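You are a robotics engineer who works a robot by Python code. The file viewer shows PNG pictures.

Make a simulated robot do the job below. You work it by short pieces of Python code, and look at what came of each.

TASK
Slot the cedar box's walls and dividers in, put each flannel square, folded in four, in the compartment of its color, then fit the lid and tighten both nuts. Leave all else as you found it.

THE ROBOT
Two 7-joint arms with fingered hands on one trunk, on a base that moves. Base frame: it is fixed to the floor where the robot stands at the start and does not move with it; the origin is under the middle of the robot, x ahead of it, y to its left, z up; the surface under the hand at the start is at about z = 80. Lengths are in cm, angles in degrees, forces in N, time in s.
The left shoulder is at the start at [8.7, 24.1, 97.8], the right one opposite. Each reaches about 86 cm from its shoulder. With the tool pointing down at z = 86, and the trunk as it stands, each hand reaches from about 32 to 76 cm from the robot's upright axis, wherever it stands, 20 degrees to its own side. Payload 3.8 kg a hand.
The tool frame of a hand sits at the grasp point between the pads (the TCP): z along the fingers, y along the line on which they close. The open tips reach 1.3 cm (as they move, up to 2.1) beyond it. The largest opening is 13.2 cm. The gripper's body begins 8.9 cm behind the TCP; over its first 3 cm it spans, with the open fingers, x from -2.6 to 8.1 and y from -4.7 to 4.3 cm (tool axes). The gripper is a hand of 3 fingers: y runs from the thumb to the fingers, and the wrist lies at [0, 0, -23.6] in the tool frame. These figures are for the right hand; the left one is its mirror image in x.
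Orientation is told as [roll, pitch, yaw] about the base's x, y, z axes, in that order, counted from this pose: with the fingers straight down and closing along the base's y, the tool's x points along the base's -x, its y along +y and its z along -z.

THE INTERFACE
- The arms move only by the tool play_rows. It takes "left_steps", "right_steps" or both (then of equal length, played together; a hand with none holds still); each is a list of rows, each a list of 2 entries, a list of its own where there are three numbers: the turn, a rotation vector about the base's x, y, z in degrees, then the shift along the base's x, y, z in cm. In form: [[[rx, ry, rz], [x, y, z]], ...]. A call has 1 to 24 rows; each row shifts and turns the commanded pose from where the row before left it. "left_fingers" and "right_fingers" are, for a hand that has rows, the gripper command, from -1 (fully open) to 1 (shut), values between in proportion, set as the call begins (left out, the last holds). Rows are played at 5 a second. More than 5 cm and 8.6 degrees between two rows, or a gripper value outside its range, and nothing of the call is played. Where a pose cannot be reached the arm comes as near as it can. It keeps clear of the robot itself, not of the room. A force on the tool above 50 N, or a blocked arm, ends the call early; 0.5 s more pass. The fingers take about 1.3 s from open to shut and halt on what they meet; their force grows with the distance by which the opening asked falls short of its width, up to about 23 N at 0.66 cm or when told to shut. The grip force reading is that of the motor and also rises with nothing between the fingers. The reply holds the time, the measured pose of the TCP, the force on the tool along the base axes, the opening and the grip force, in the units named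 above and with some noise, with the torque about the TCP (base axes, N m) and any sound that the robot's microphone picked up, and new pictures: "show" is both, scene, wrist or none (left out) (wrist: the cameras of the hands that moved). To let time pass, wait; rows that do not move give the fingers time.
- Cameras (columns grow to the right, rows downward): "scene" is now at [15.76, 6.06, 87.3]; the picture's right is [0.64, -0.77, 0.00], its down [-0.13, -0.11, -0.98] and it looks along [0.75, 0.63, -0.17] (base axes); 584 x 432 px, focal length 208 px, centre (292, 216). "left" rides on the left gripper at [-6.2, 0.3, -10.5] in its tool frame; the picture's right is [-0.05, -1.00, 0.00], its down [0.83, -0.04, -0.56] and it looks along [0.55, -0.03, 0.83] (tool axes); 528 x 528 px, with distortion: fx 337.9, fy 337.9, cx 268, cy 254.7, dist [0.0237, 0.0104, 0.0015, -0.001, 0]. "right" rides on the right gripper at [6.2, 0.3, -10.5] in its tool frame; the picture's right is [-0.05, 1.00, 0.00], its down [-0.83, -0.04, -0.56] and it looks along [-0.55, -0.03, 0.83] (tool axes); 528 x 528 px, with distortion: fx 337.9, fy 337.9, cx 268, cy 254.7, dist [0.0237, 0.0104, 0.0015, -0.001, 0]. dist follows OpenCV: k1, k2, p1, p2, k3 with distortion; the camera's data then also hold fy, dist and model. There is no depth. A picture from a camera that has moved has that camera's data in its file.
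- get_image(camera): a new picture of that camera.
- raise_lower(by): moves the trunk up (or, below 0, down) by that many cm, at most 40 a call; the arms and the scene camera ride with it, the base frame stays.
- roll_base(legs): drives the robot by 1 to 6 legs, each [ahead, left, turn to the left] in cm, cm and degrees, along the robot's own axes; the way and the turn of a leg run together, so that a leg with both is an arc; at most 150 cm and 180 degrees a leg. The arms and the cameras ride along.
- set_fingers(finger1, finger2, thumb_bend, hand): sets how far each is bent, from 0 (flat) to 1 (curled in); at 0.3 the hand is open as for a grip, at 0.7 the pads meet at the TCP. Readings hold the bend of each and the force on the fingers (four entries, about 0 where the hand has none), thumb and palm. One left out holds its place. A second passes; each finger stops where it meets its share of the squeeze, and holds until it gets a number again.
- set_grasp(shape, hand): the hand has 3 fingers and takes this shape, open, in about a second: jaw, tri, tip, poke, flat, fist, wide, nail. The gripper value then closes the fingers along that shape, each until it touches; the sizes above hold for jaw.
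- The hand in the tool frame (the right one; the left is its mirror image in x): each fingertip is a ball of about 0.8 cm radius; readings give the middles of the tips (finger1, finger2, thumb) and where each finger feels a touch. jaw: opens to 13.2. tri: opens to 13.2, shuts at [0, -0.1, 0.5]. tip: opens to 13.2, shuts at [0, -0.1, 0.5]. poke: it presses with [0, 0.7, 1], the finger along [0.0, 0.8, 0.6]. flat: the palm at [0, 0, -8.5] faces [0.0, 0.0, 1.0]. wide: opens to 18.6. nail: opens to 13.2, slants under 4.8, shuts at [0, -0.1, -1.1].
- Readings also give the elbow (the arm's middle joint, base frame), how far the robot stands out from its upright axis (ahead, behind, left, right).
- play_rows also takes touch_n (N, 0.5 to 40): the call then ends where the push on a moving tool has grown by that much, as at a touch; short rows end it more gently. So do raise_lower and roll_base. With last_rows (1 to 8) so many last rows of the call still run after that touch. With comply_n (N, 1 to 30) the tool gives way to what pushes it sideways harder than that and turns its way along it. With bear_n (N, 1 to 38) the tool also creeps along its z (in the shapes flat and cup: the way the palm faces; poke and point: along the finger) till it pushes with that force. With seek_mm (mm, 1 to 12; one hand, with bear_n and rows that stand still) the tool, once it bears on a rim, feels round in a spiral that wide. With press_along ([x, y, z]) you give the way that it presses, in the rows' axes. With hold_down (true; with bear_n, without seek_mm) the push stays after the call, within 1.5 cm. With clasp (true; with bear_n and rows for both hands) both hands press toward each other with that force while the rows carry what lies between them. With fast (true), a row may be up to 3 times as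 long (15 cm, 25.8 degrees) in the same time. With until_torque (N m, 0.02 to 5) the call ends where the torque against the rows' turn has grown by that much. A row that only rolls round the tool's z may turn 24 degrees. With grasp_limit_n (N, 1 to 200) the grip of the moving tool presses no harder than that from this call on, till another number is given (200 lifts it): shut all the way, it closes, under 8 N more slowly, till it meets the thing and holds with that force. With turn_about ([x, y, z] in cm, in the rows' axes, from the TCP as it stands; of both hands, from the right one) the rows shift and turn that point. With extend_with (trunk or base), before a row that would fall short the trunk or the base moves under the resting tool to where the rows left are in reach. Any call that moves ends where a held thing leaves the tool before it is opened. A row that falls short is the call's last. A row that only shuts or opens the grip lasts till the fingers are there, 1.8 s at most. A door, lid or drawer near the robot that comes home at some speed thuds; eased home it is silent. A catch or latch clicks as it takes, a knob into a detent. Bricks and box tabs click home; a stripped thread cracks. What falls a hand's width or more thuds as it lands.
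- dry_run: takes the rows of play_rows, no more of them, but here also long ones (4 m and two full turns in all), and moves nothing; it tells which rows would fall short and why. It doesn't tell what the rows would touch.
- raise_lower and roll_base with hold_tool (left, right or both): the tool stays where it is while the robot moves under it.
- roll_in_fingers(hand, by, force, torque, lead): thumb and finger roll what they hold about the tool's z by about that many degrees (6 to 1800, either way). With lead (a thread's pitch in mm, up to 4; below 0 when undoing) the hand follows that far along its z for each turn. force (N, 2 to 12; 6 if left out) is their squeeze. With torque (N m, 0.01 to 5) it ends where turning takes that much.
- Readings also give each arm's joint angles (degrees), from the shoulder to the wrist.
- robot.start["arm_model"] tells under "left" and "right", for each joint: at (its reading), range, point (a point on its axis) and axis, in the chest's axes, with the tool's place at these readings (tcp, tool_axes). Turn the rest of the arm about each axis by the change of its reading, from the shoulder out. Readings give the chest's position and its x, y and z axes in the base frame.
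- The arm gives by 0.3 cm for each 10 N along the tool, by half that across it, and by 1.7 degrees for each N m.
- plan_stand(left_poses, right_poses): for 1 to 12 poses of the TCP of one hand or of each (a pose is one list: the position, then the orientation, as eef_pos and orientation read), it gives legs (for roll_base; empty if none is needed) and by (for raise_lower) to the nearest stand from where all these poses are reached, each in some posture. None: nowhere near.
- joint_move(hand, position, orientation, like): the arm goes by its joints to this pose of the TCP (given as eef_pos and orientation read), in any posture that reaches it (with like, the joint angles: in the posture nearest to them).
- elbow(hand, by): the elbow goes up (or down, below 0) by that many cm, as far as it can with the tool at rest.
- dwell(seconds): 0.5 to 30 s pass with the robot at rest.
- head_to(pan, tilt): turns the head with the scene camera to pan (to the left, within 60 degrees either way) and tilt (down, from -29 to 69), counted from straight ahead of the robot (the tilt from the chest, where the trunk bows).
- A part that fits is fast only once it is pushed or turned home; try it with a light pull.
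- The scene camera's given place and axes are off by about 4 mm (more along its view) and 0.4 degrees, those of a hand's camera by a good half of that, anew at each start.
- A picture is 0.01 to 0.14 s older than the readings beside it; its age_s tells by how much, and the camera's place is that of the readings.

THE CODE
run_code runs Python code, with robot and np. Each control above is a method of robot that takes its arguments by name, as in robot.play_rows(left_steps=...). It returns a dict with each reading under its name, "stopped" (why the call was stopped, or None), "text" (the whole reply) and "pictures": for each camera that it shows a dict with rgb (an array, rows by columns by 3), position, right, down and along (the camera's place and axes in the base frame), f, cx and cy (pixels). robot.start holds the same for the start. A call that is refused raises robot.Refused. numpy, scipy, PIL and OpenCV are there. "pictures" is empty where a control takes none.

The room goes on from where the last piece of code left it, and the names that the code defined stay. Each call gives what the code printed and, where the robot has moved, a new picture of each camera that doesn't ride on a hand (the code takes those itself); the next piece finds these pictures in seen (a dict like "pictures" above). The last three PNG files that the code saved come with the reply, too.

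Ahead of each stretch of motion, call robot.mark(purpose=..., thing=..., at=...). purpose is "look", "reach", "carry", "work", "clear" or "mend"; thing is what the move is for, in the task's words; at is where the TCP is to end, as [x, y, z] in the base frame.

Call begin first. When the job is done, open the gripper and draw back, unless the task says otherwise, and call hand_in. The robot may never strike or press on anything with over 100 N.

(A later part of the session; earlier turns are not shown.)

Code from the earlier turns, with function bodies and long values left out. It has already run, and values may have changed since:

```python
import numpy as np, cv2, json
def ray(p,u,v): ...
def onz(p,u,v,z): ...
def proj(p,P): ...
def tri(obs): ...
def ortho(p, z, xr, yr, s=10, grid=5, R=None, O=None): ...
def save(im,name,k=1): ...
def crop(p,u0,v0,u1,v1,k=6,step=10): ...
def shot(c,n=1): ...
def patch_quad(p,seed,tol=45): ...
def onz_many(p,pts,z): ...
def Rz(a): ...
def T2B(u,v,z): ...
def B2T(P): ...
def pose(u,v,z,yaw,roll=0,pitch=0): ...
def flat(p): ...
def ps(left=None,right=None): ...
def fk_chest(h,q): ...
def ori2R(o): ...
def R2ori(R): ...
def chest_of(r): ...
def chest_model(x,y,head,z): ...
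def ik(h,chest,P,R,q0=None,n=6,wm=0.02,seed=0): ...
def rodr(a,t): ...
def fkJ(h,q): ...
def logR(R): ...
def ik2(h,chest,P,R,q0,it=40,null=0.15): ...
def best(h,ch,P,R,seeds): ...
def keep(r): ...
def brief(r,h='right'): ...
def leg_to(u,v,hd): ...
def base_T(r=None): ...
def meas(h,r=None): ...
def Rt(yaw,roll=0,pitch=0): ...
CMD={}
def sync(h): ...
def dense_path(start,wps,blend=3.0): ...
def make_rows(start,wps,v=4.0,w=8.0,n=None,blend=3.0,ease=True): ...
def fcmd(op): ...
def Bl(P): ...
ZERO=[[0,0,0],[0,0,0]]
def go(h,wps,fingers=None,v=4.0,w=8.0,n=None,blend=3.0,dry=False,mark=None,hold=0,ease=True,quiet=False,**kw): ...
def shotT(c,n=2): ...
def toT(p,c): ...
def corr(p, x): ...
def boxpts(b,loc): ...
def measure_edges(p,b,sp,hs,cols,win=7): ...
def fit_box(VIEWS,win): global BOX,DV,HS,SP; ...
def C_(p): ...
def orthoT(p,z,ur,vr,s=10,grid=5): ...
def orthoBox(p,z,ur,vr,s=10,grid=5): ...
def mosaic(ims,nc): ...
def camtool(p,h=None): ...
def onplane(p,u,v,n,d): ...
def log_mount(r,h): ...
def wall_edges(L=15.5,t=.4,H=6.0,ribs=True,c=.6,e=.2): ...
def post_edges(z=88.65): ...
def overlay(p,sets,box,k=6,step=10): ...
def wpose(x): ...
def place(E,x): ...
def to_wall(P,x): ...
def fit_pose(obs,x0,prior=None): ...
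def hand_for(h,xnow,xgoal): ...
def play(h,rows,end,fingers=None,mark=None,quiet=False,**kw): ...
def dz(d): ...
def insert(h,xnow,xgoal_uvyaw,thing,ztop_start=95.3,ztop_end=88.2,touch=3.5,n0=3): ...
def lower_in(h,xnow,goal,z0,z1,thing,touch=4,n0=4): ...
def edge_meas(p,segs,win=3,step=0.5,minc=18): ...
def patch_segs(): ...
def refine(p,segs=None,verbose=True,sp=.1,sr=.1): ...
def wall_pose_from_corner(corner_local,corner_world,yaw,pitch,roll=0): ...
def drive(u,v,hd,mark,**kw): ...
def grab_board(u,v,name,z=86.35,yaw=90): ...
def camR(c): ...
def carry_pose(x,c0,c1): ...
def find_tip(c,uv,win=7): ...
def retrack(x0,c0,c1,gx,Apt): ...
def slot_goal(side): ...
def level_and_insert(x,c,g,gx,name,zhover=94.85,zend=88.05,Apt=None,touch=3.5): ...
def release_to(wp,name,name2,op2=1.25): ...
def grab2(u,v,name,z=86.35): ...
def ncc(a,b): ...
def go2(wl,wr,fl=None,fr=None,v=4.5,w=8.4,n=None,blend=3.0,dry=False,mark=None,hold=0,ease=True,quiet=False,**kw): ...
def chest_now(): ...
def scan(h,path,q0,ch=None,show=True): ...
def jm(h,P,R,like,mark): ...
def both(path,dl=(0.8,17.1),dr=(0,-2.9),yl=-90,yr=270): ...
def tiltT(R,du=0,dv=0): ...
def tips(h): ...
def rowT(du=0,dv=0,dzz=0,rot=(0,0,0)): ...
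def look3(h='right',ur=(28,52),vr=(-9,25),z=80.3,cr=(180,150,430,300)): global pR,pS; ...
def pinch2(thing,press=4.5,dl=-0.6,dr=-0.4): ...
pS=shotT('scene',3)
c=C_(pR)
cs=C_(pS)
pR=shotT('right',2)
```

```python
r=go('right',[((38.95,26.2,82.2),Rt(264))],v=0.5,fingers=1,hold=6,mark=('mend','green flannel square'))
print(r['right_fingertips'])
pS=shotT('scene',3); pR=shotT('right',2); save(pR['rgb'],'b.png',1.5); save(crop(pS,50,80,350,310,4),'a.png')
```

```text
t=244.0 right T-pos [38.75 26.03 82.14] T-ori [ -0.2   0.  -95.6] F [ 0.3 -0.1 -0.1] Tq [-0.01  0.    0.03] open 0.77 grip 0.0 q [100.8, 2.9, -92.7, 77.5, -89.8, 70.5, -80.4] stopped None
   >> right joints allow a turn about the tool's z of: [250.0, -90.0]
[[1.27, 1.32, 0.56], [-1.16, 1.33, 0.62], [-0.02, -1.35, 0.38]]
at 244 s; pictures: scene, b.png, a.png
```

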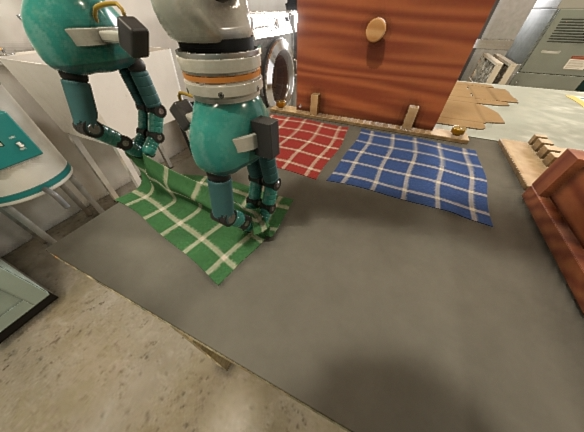

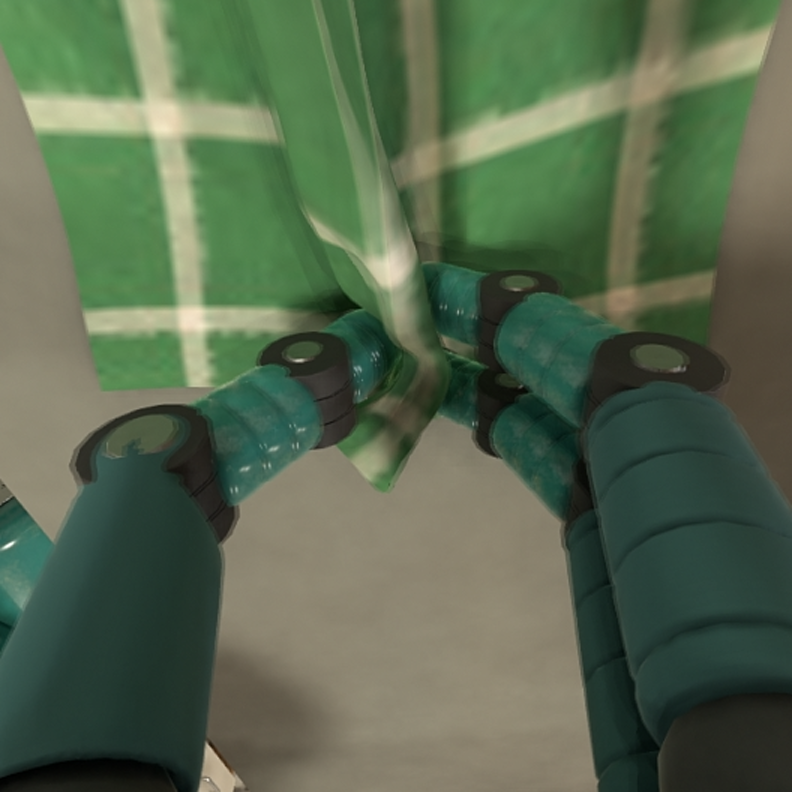

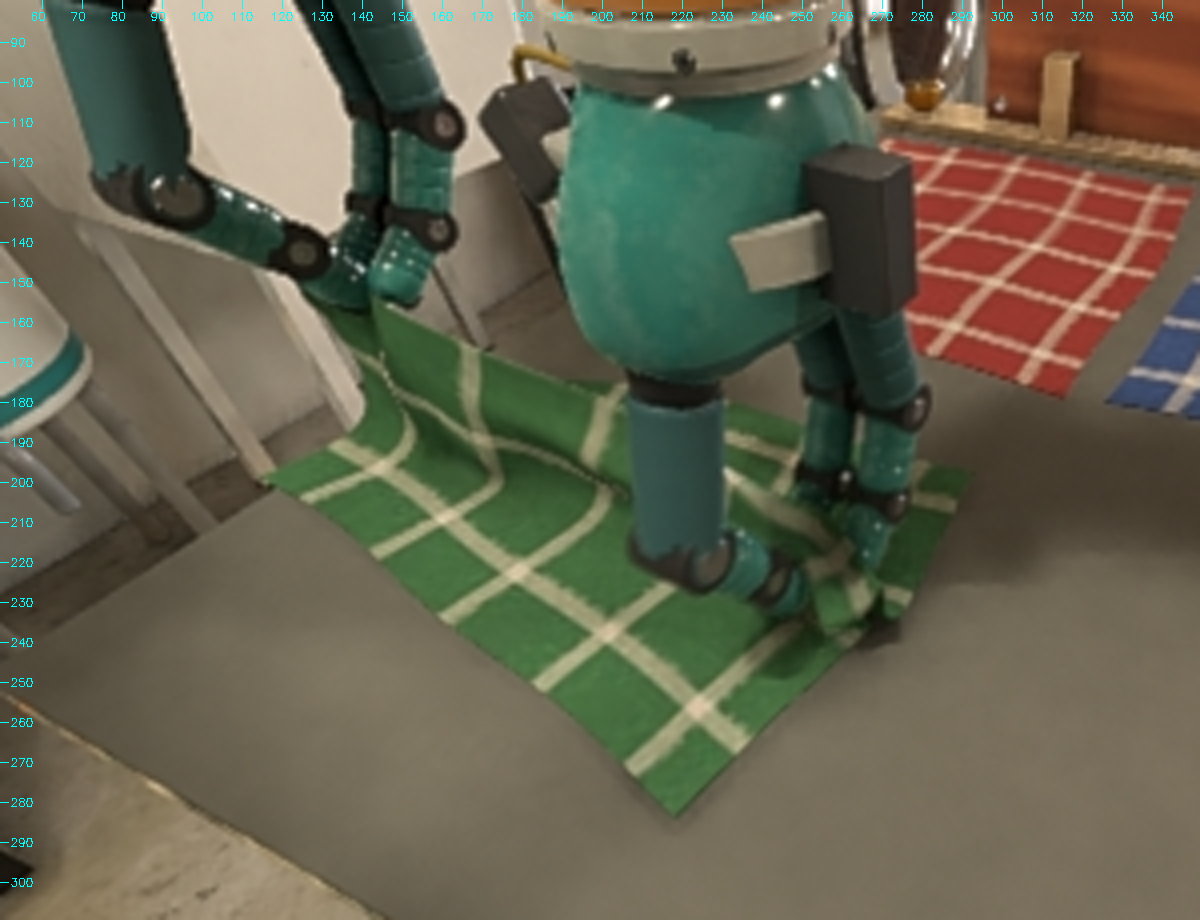

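```python
r=keep(robot.play_rows(right_steps=[ZERO]*2)); brief(r); print(r['right_fingertips'])
wl=[((40.4,43.6,89.5),Rt(-93.3)),((40.6,43.2,95.0),Rt(-93.3))]
wr=[((39.2,25.4,87.5),Rt(265)),((39.5,24.9,93.2),Rt(266.7))]
r=go2(wl,wr,v=1.6,mark=('work','green flannel square'),hold=1)
pS=shotT('scene',3); pR=shotT('right',2); pL=shotT('left',2)
save(pS['rgb'],'a.png',2); save(np.hstack([pL['rgb'],pR['rgb']]),'b.png')
```

```text
t=245.4 right T-pos [38.75 26.03 82.14] T-ori [ -0.2   0.  -95.6] F [0.2 0.4 0.1] Tq [-0.02  0.02 -0.01] open 0.0 grip 23.0 q [100.8, 2.9, -92.7, 77.5, -89.8, 70.5, -80.4] stopped None
   >> right joints allow a turn about the tool's z of: [250.0, -90.0]
[[1.18, 0.54, 0.56], [-1.21, 0.49, 0.65], [-0.01, -0.61, 0.45]]
t=247.6 left T-pos [40.33 43.05 94.87] T-ori [ -0.2  -0.2 -93.3] F [-0.1 -0.5 -0.9] Tq [0.01 0.02 0.03] open 0.25 grip 22.8 q [92.6, 96.3, -88.3, 126.6, -82.9, 73.6, -133.7] stopped None
   >> left joints allow a turn about the tool's z of: [30.0, -300.0] | right joints allow a turn about the tool's z of: [320.0, -90.0]
t=247.6 right T-pos [39.28 24.85 93.12] T-ori [ -0.3   0.1 -93. ] F [ 0.3  0.3 -0.2] Tq [0.03 0.01 0.02] open 0.0 grip 23.0 q [109.4, 10.8, -84.1, 84.8, -82.2, 78.6, -82.9] stopped None
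   >> left joints allow a turn about the tool's z of: [30.0, -300.0] | right joints allow a turn about the tool's z of: [320.0, -90.0]
at 248 s; pictures: scene, a.png, b.png
```

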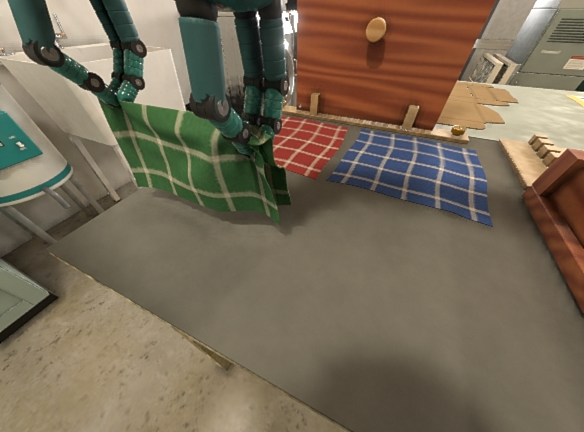

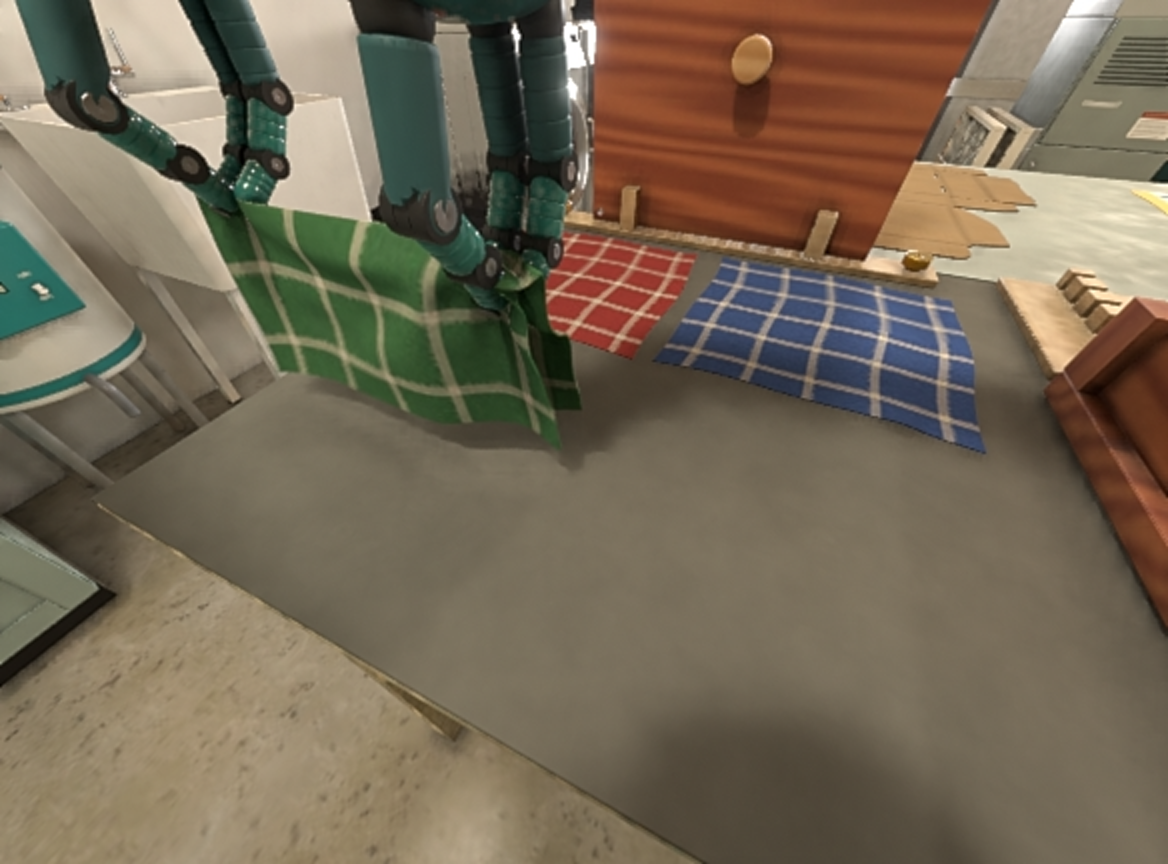

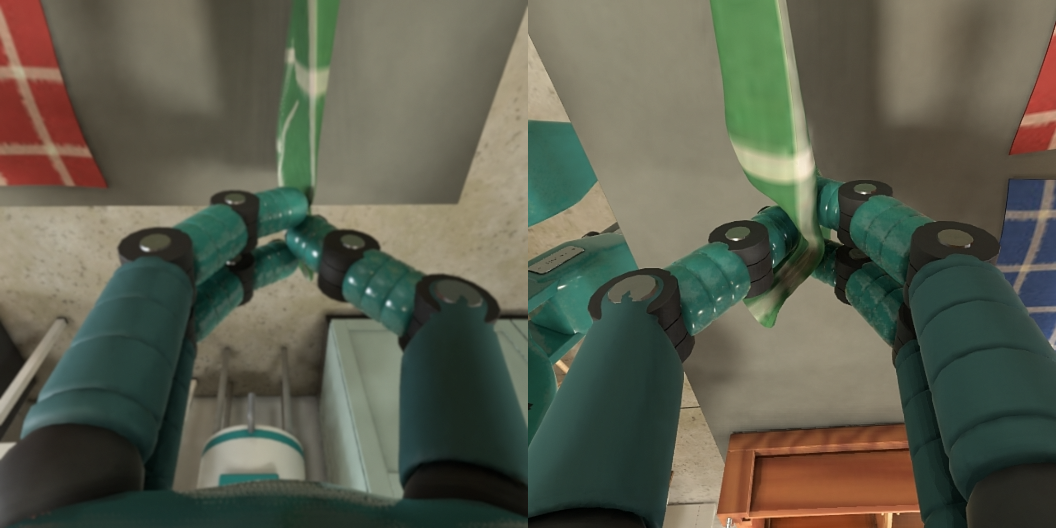

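```python
wl=[((46,35,95.4),Rt(-92)),((50,19.4,95.4),Rt(-90))]
wr=[((45.4,16.75,93.6),Rt(268)),((50,1.15,93.6),Rt(270))]
if go2(wl,wr,v=2.8,dry=True):
    r=go2(wl,wr,v=2.8,mark=('work','green flannel square'))
    if not r['stopped']:
        r=keep(robot.head_to(pan=0,tilt=48))
        pS=shotT('scene',2); save(crop(pS,140,60,440,300,3),'a.png')
        wl=[((45.5,19.4,92.6),Rt(-90)),((38.5,19.4,87.0),Rt(-90)),((34.2,19.4,82.7),Rt(-90))]
        wr=[((46,1.15,90.8),Rt(270)),((39.8,1.15,85.9),Rt(270)),((36.1,1.15,82.6),Rt(270))]
        if go2(wl,wr,v=1.8,dry=True):
            r=go2(wl,wr,v=1.8,mark=('work','green flannel square'),hold=1)
            pS=shotT('scene',3); pR=shotT('right',2); pL=shotT('left',2)
            save(orthoT(C_(pS),80.3,(28,52),(-9,25),25),'c.png'); save(np.hstack([pL['rgb'],pR['rgb']]),'b.png')
```

```text
11 rows: every row is in reach
t=251.0 left T-pos [49.76 19.26 95.14] T-ori [ -0.1  -0.1 -90.3] F [-0.1 -0.4  0.3] Tq [-0.04  0.02 -0.03] open 0.25 grip 22.8 q [102.9, 51.6, -87.5, 102.4, -80.9, 77.4, -108.6] stopped None
   >> left joints allow a turn about the tool's z of: [60.0, -310.0] | right joints allow a turn about the tool's z of: [310.0, -60.0]
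t=251.0 right T-pos [49.88  1.06 93.59] T-ori [ -0.1  -0.1 -90.2] F [-0.6  0.9 -0.5] Tq [-0.01  0.    0.06] open 0.0 grip 23.3 q [100.9, 47.5, -86.6, 99.3, -83.1, 77.7, -109.2] stopped None
   >> left joints allow a turn about the tool's z of: [60.0, -310.0] | right joints allow a turn about the tool's z of: [310.0, -60.0]
13 rows: every row is in reach
t=255.3 left T-pos [34.09 19.27 82.59] T-ori [  0.   -0.3 -89.9] F [ 1.4 -1.4  0.3] Tq [-0.   -0.01  0.03] open 0.25 grip 23.0 q [91.0, 48.6, -97.6, 129.8, -107.5, 68.8, -75.4] stopped None
   >> left joints allow a turn about the tool's z of: [100.0, -270.0] | right joints allow a turn about the tool's z of: [270.0, -90.0]
t=255.3 right T-pos [36.03  1.06 82.58] T-ori [ -0.1   0.  -89.7] F [-0.7  1.5 -0.1] Tq [-0.   -0.01  0.  ] open 0.0 grip 23.3 q [90.7, 46.2, -95.4, 124.2, -104.8, 69.8, -81.9] stopped None
   >> left joints allow a turn about the tool's z of: [100.0, -270.0] | right joints allow a turn about the tool's z of: [270.0, -90.0]
at 255 s; pictures: scene, a.png, c.png, b.png
```

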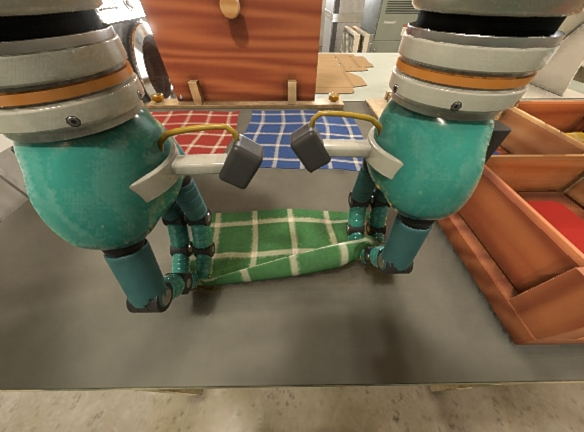

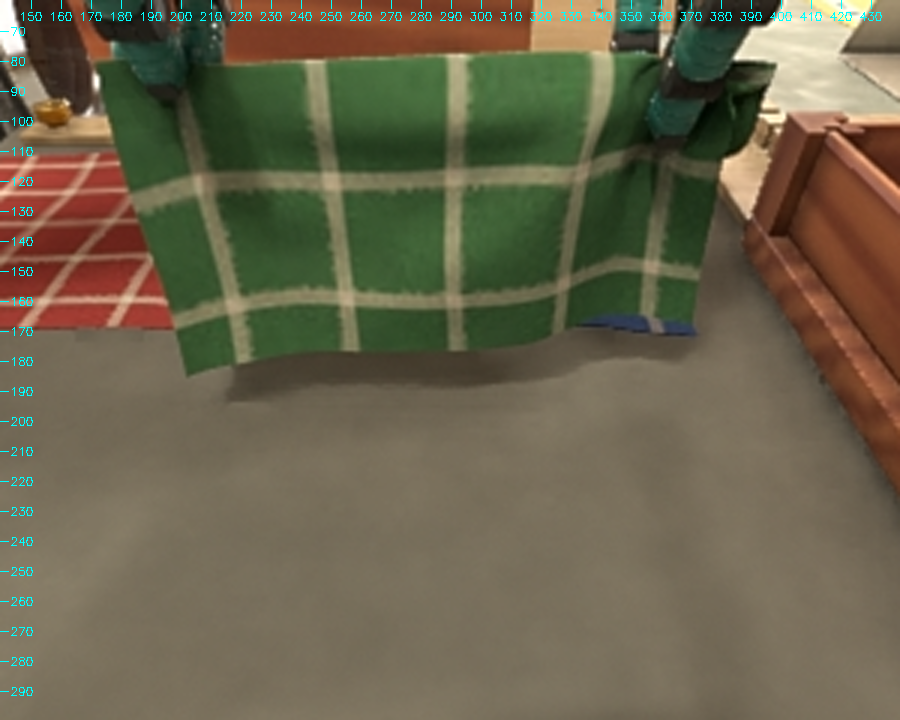

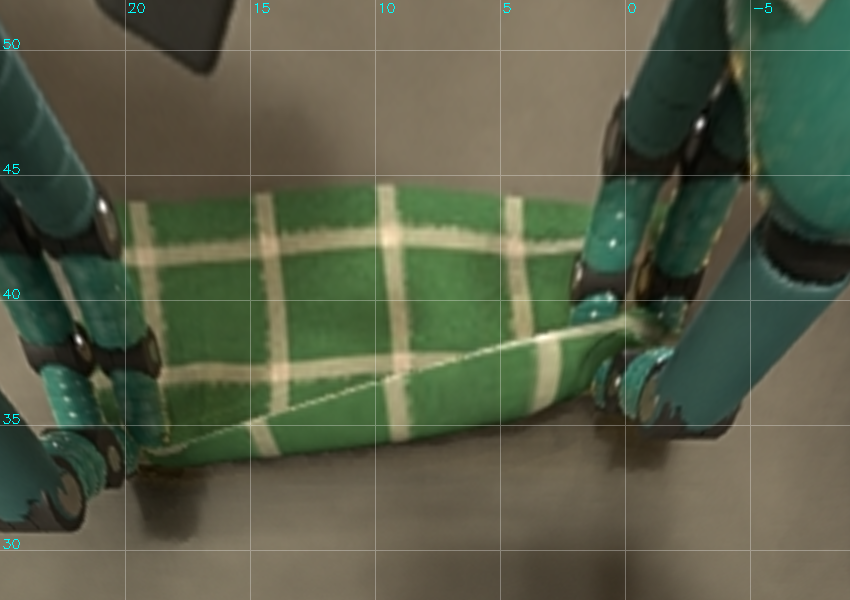

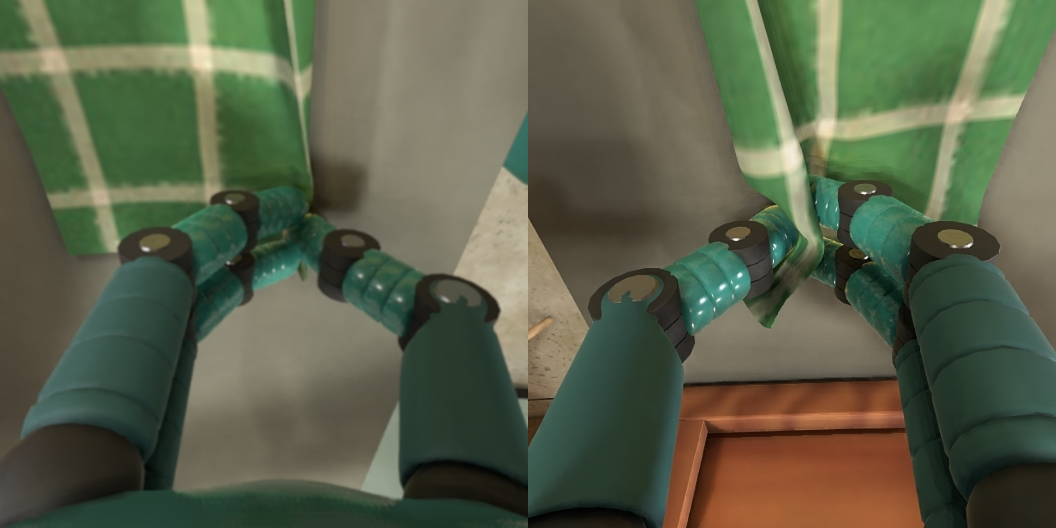

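```python
robot.mark(purpose='clear',thing='green flannel square',at=Bl((32.5,1.15,87)))
r=keep(robot.play_rows(left_steps=[ZERO]*2,right_steps=[ZERO]*2,left_fingers=fcmd(3.0),right_fingers=fcmd(3.0))); brief(r,'left');brief(r,'right')
wl=[((31.8,19.4,83.0),Rt(-90)),((31.5,20,86),Rt(-90)),((35,27,90),Rt(-90))]
wr=[((31.8,1.15,82.8),Rt(270)),((31.5,1.15,86),Rt(270)),((34,2.5,90),Rt(255))]
if go2(wl,wr,v=1.8,dry=True,blend=1.5):
    r=go2(wl,wr,v=1.8,blend=1.5)
    pS=shotT('scene',3); pR=shotT('right',2); pL=shotT('left',2)
    save(crop(pS,150,170,430,330,4),'a.png');save(orthoT(C_(pS),80.3,(28,52),(-9,25),25),'c.png'); save(np.hstack([pL['rgb'],pR['rgb']]),'b.png')
```

```text
t=256.5 left T-pos [34.09 19.3  82.6 ] T-ori [ -0.1  -0.2 -90. ] F [-0.2 -0.4 -0.8] Tq [-0.01  0.02  0.  ] open 2.88 grip 0.0 q [91.1, 48.6, -97.6, 129.8, -107.4, 68.8, -75.5] stopped None
   >> left joints allow a turn about the tool's z of: [100.0, -270.0] | right joints allow a turn about the tool's z of: [270.0, -90.0]
t=256.5 right T-pos [36.04  1.01 82.59] T-ori [ -0.1   0.  -89.7] F [ 0.4  0.5 -0.6] Tq [ 0.02  0.01 -0.02] open 2.95 grip 0.0 q [90.7, 46.3, -95.4, 124.3, -104.8, 69.7, -82.0] stopped None
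   >> left joints allow a turn about the tool's z of: [100.0, -270.0] | right joints allow a turn about the tool's z of: [270.0, -90.0]
9 rows: every row is in reach
t=258.8 left T-pos [34.69 26.94 89.95] T-ori [ -0.1  -0.3 -90. ] F [ 0.3 -0.6  0.1] Tq [-0.02  0.02  0.01] open 2.86 grip 0.1 q [97.4, 69.0, -94.9, 138.8, -96.1, 69.5, -88.6] stopped None
   >> left joints allow a turn about the tool's z of: [80.0, -260.0] | right joints allow a turn about the tool's z of: [240.0, -110.0]
t=258.8 right T-pos [33.86  2.29 89.99] T-ori [  -0.3    0.1 -105.1] F [-0.3  0.   0.1] Tq [-0.02 -0.   -0.01] open 2.92 grip 0.0 q [97.6, 48.2, -88.2, 131.2, -94.8, 75.0, -62.4] stopped None
   >> left joints allow a turn about the tool's z of: [80.0, -260.0] | right joints allow a turn about the tool's z of: [240.0, -110.0]
at 259 s; pictures: scene, a.png, c.png, b.png
```

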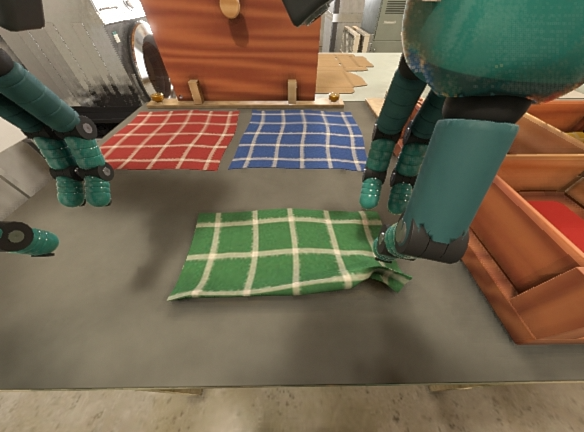

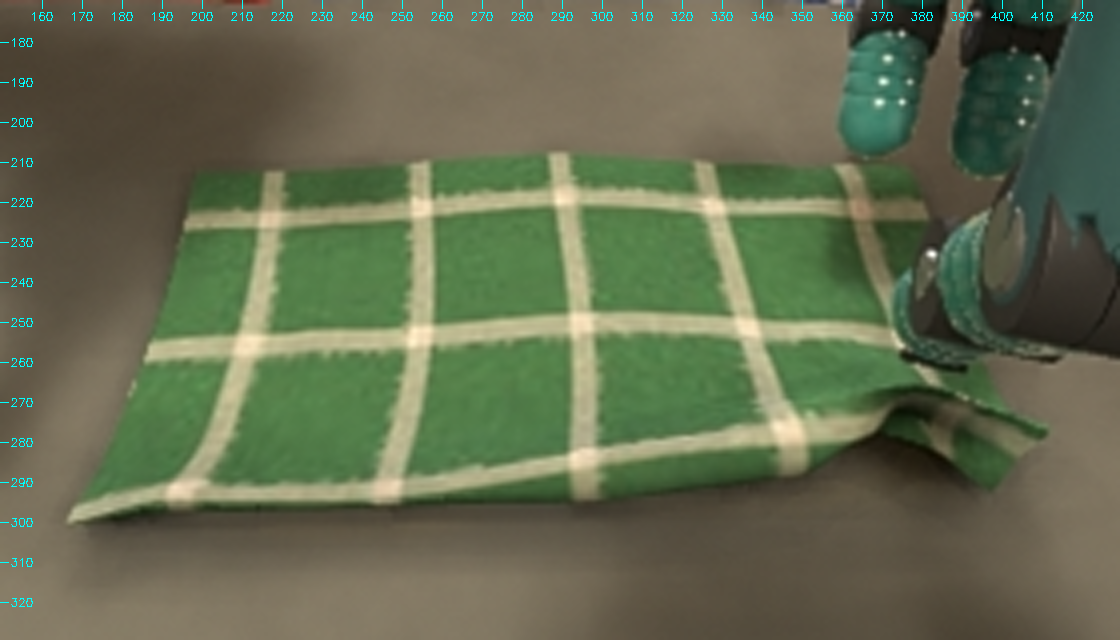

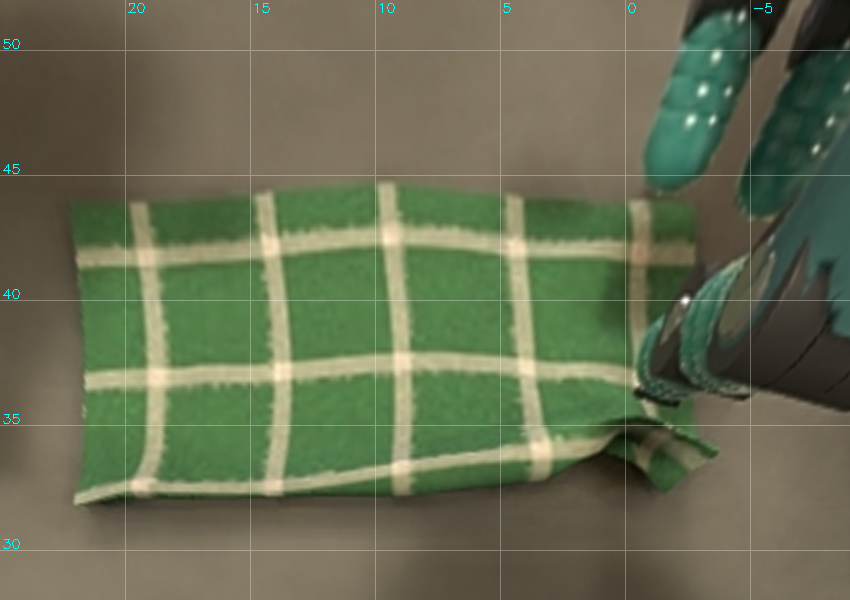

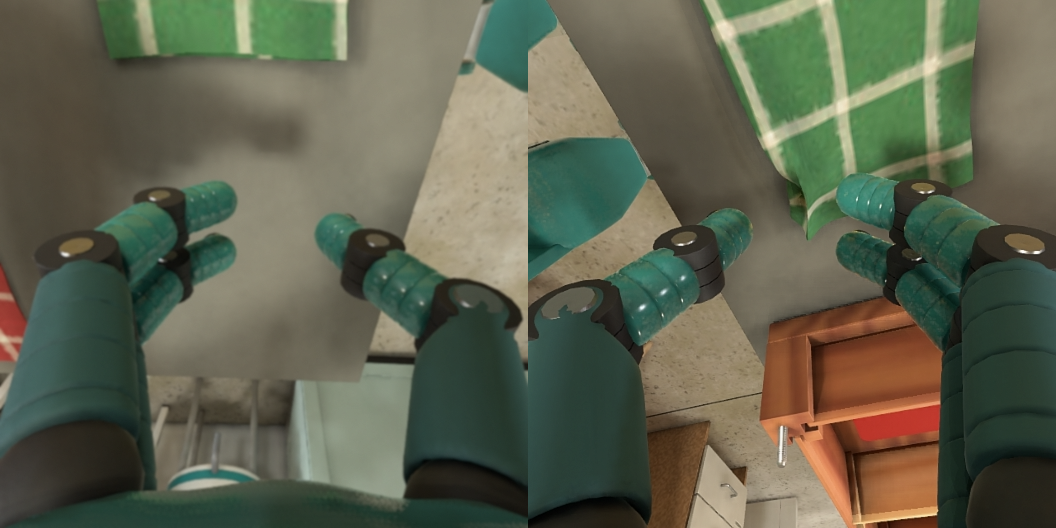

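```python
save(crop(pR,160,0,460,260,4),'b.png'); save(crop(pS,320,230,430,310,10),'a.png')
c=C_(pR); cs=C_(pS)
for a,b in [((241,139),(347,277)),((313,109),(336,251.5))]:
    P,e=tri([(c,*a),(cs,*b)]); print(a,np.round(P,2),e)
```

```text
(241, 139) [33.11  3.99 82.28] [array([0.4, 1.8]), array([-0.9,  0. ])]
(313, 109) [37.15  4.02 80.56] [array([-0.2, -1.1]), array([ 0.5, -0. ])]
at 259 s; pictures: b.png, a.png
```

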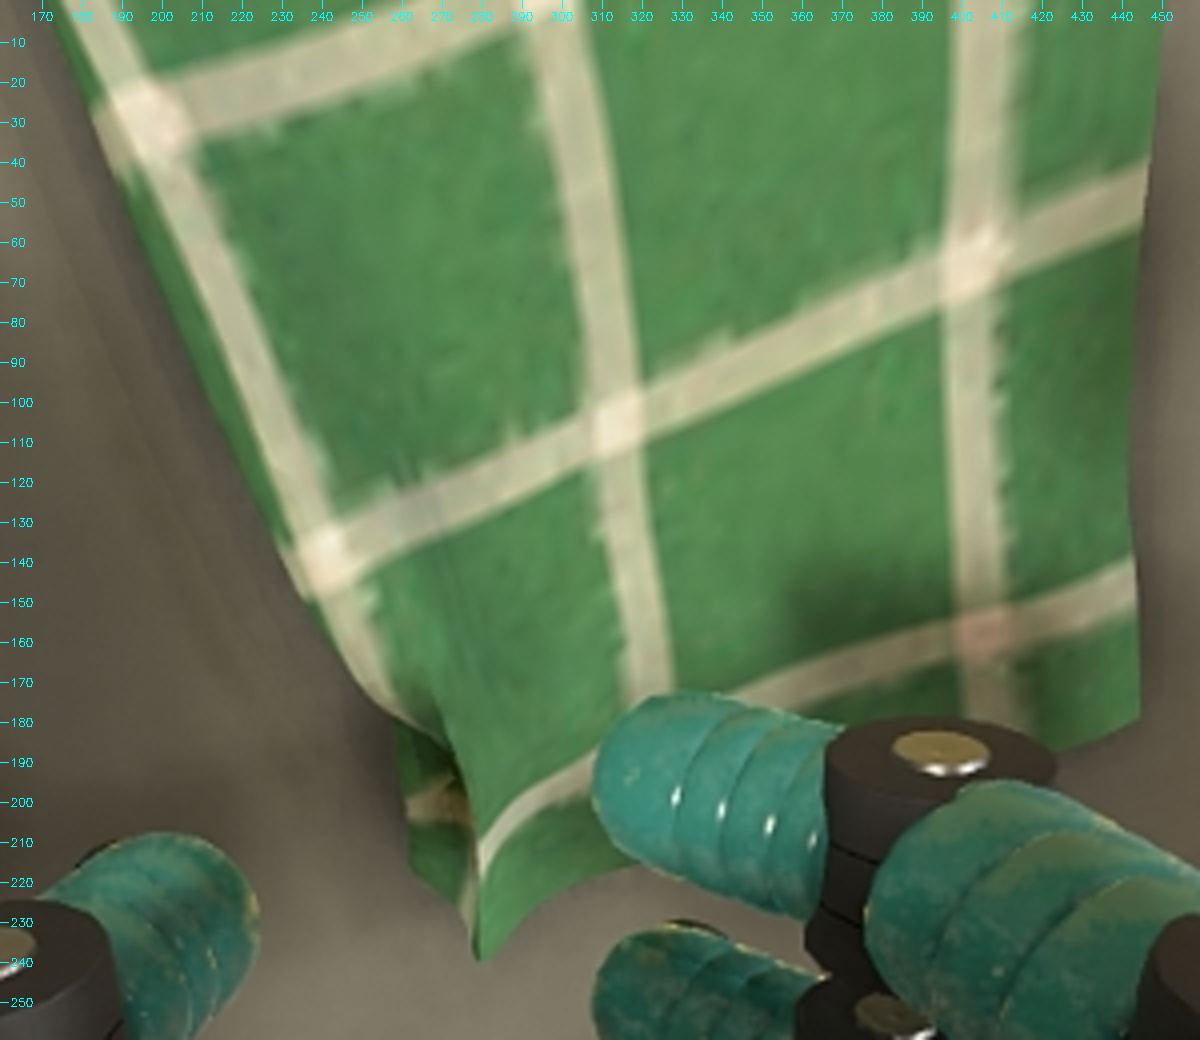

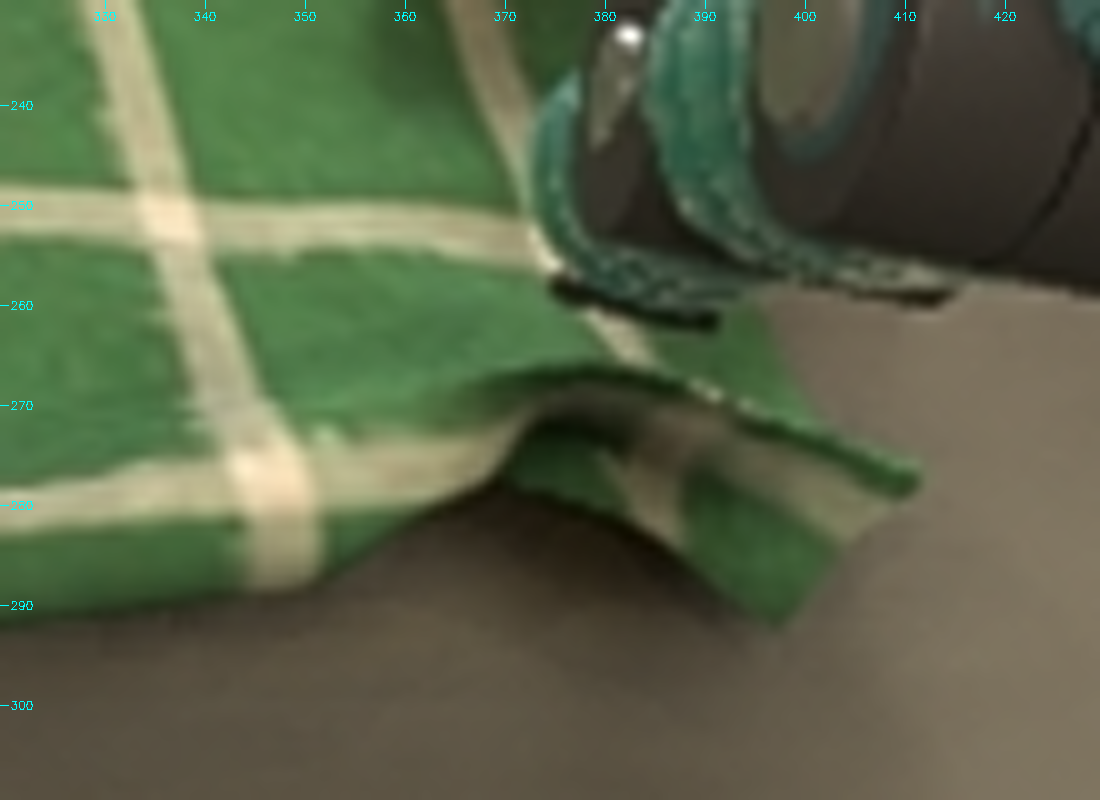

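```python
Rr=tiltT(Rt(180),du=-0.5)
r=go('right',[((37.6,9.3,86.5),Rt(190)),((37.7,9.5,82.0),Rr)],v=1.8,fingers=fcmd(6.0),mark=('reach','green flannel square'))
r=keep(robot.play_rows(right_steps=[rowT(0,0,-0.15)]*2+[ZERO]*4,bear_n=6)); sync('right'); brief(r); print(tips('right'),r['right_fingertips'],r.get('right_mean force'))
look3(cr=(150,170,430,330))
```

```text
t=261.6 right T-pos [37.69  9.37 81.98] T-ori [   0.1   -0.4 -179.6] F [0.6 0.5 0.1] Tq [-0.03 -0.01  0.01] open 5.93 grip 0.1 q [89.2, 31.4, -89.9, 110.8, -102.9, 74.7, 8.3] stopped None
   >> right joints allow a turn about the tool's z of: [180.0, -180.0]
t=263.2 right T-pos [37.61  9.34 81.5 ] T-ori [  0.5  -0.2 179.8] F [ 0.1 -0.9  4.2] Tq [-0.15  0.07 -0.01] open 6.07 grip 0.0 q [89.0, 31.0, -90.1, 110.3, -103.3, 74.8, 8.7] stopped None
   >> right joints allow a turn about the tool's z of: [180.0, -180.0]
[[38.83  5.58 80.99]
 [36.37  5.57 81.06]
 [37.58 13.35 81.11]] [[1.24, 3.75, 0.54], [-1.22, 3.77, 0.48], [-0.04, -4.01, 0.36]] [-0.11, -0.44, 7.37]
at 263 s; pictures: scene, a.png, b.png, c.png
```

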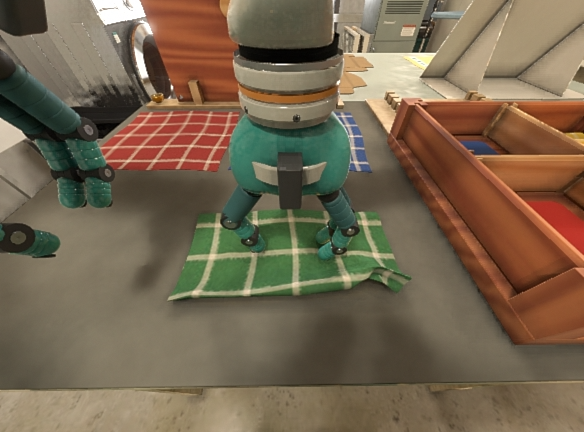

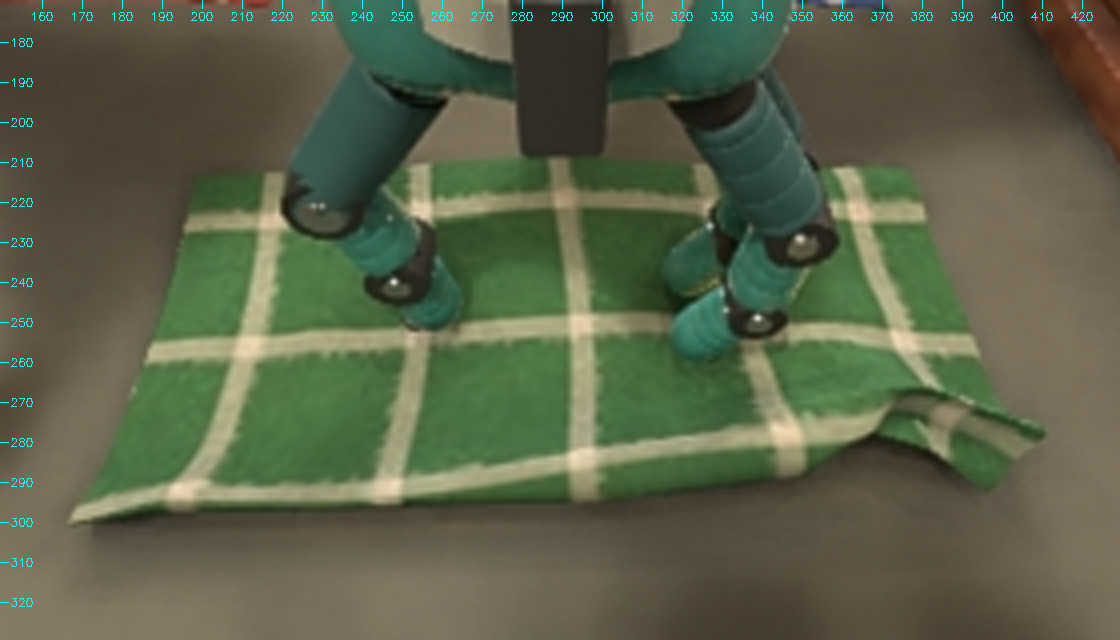

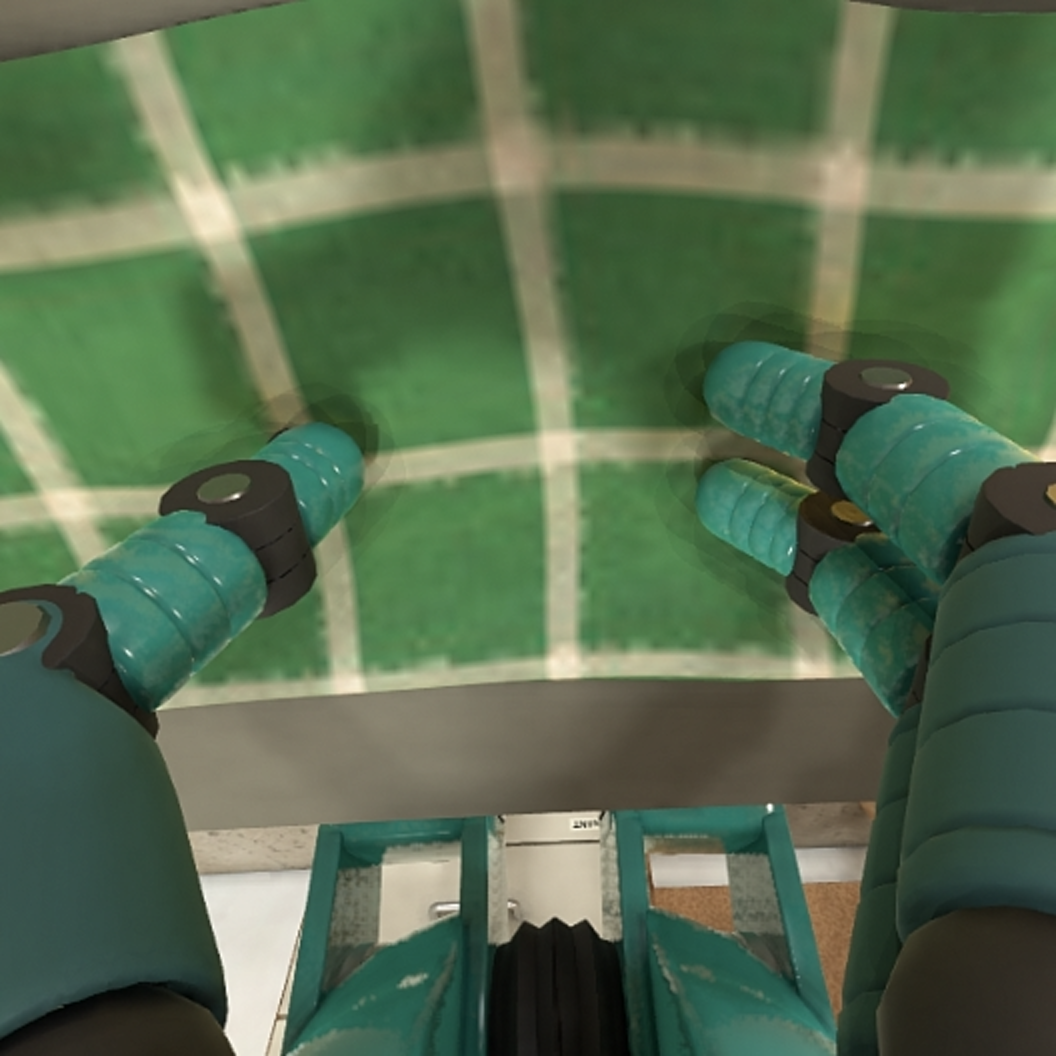

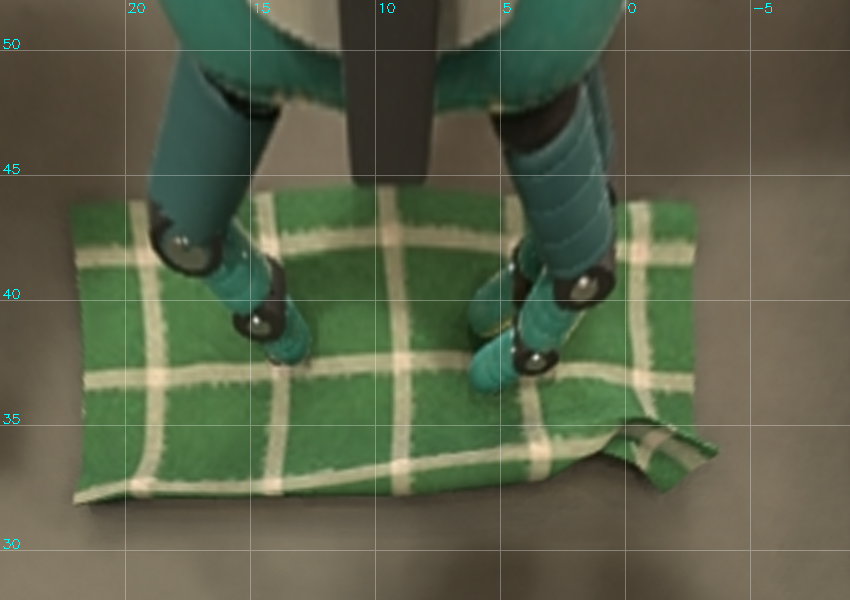

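```python
r=keep(robot.play_rows(right_steps=[rowT(rot=(-0.45,0,0))]*2+[ZERO]*2,bear_n=6)); sync('right'); brief(r); print(tips('right'),r['right_fingertips'],r.get('right_mean force'))
```

```text
t=264.5 right T-pos [37.61  9.34 81.54] T-ori [  0.8  -0.1 179.9] F [-0.4  0.4  4.9] Tq [ 0.15 -0.    0.07] open 6.0 grip 0.0 q [89.2, 30.7, -90.2, 110.2, -103.2, 75.1, 8.8] stopped None
   >> right joints allow a turn about the tool's z of: [180.0, -180.0]
[[38.84  5.58 81.05]
 [36.38  5.57 81.11]
 [37.61 13.24 80.99]] [[1.24, 3.75, 0.54], [-1.22, 3.77, 0.48], [0.0, -3.91, 0.5]] [-0.64, -0.27, 5.99]
at 265 s; pictures: scene
```

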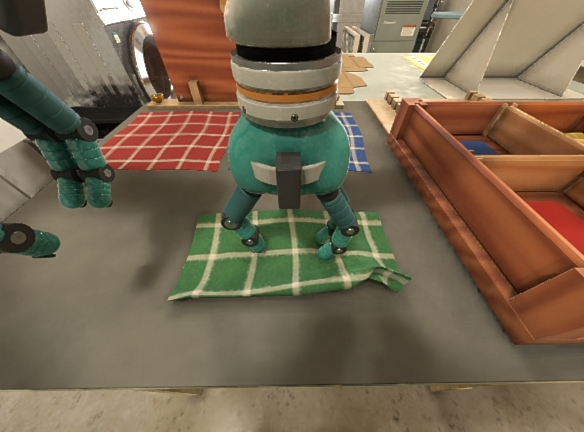

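```python
r=keep(robot.play_rows(right_steps=[ZERO]*5,right_fingers=fcmd(2.6),bear_n=6)); sync('right'); brief(r); print(tips('right'),r['right_fingertips'],r.get('right_mean force'))
look3(cr=(150,170,430,330))
```

```text
t=266.0 right T-pos [37.72  9.27 81.24] T-ori [  1.1  -0.1 179.9] F [-0.4 -1.1  0.4] Tq [0.05 0.03 0.01] open 1.42 grip 5.1 q [89.0, 30.4, -90.5, 109.8, -103.3, 75.2, 8.8] stopped None
   >> right joints allow a turn about the tool's z of: [180.0, -180.0]
[[38.88  8.52 81.01]
 [36.55  8.52 81.07]
 [37.64 10.07 81.19]] [[1.17, 0.74, 0.24], [-1.16, 0.75, 0.19], [-0.08, -0.8, 0.03]] [-0.44, 0.44, 3.08]
at 267 s; pictures: scene, a.png, b.png, c.png
```

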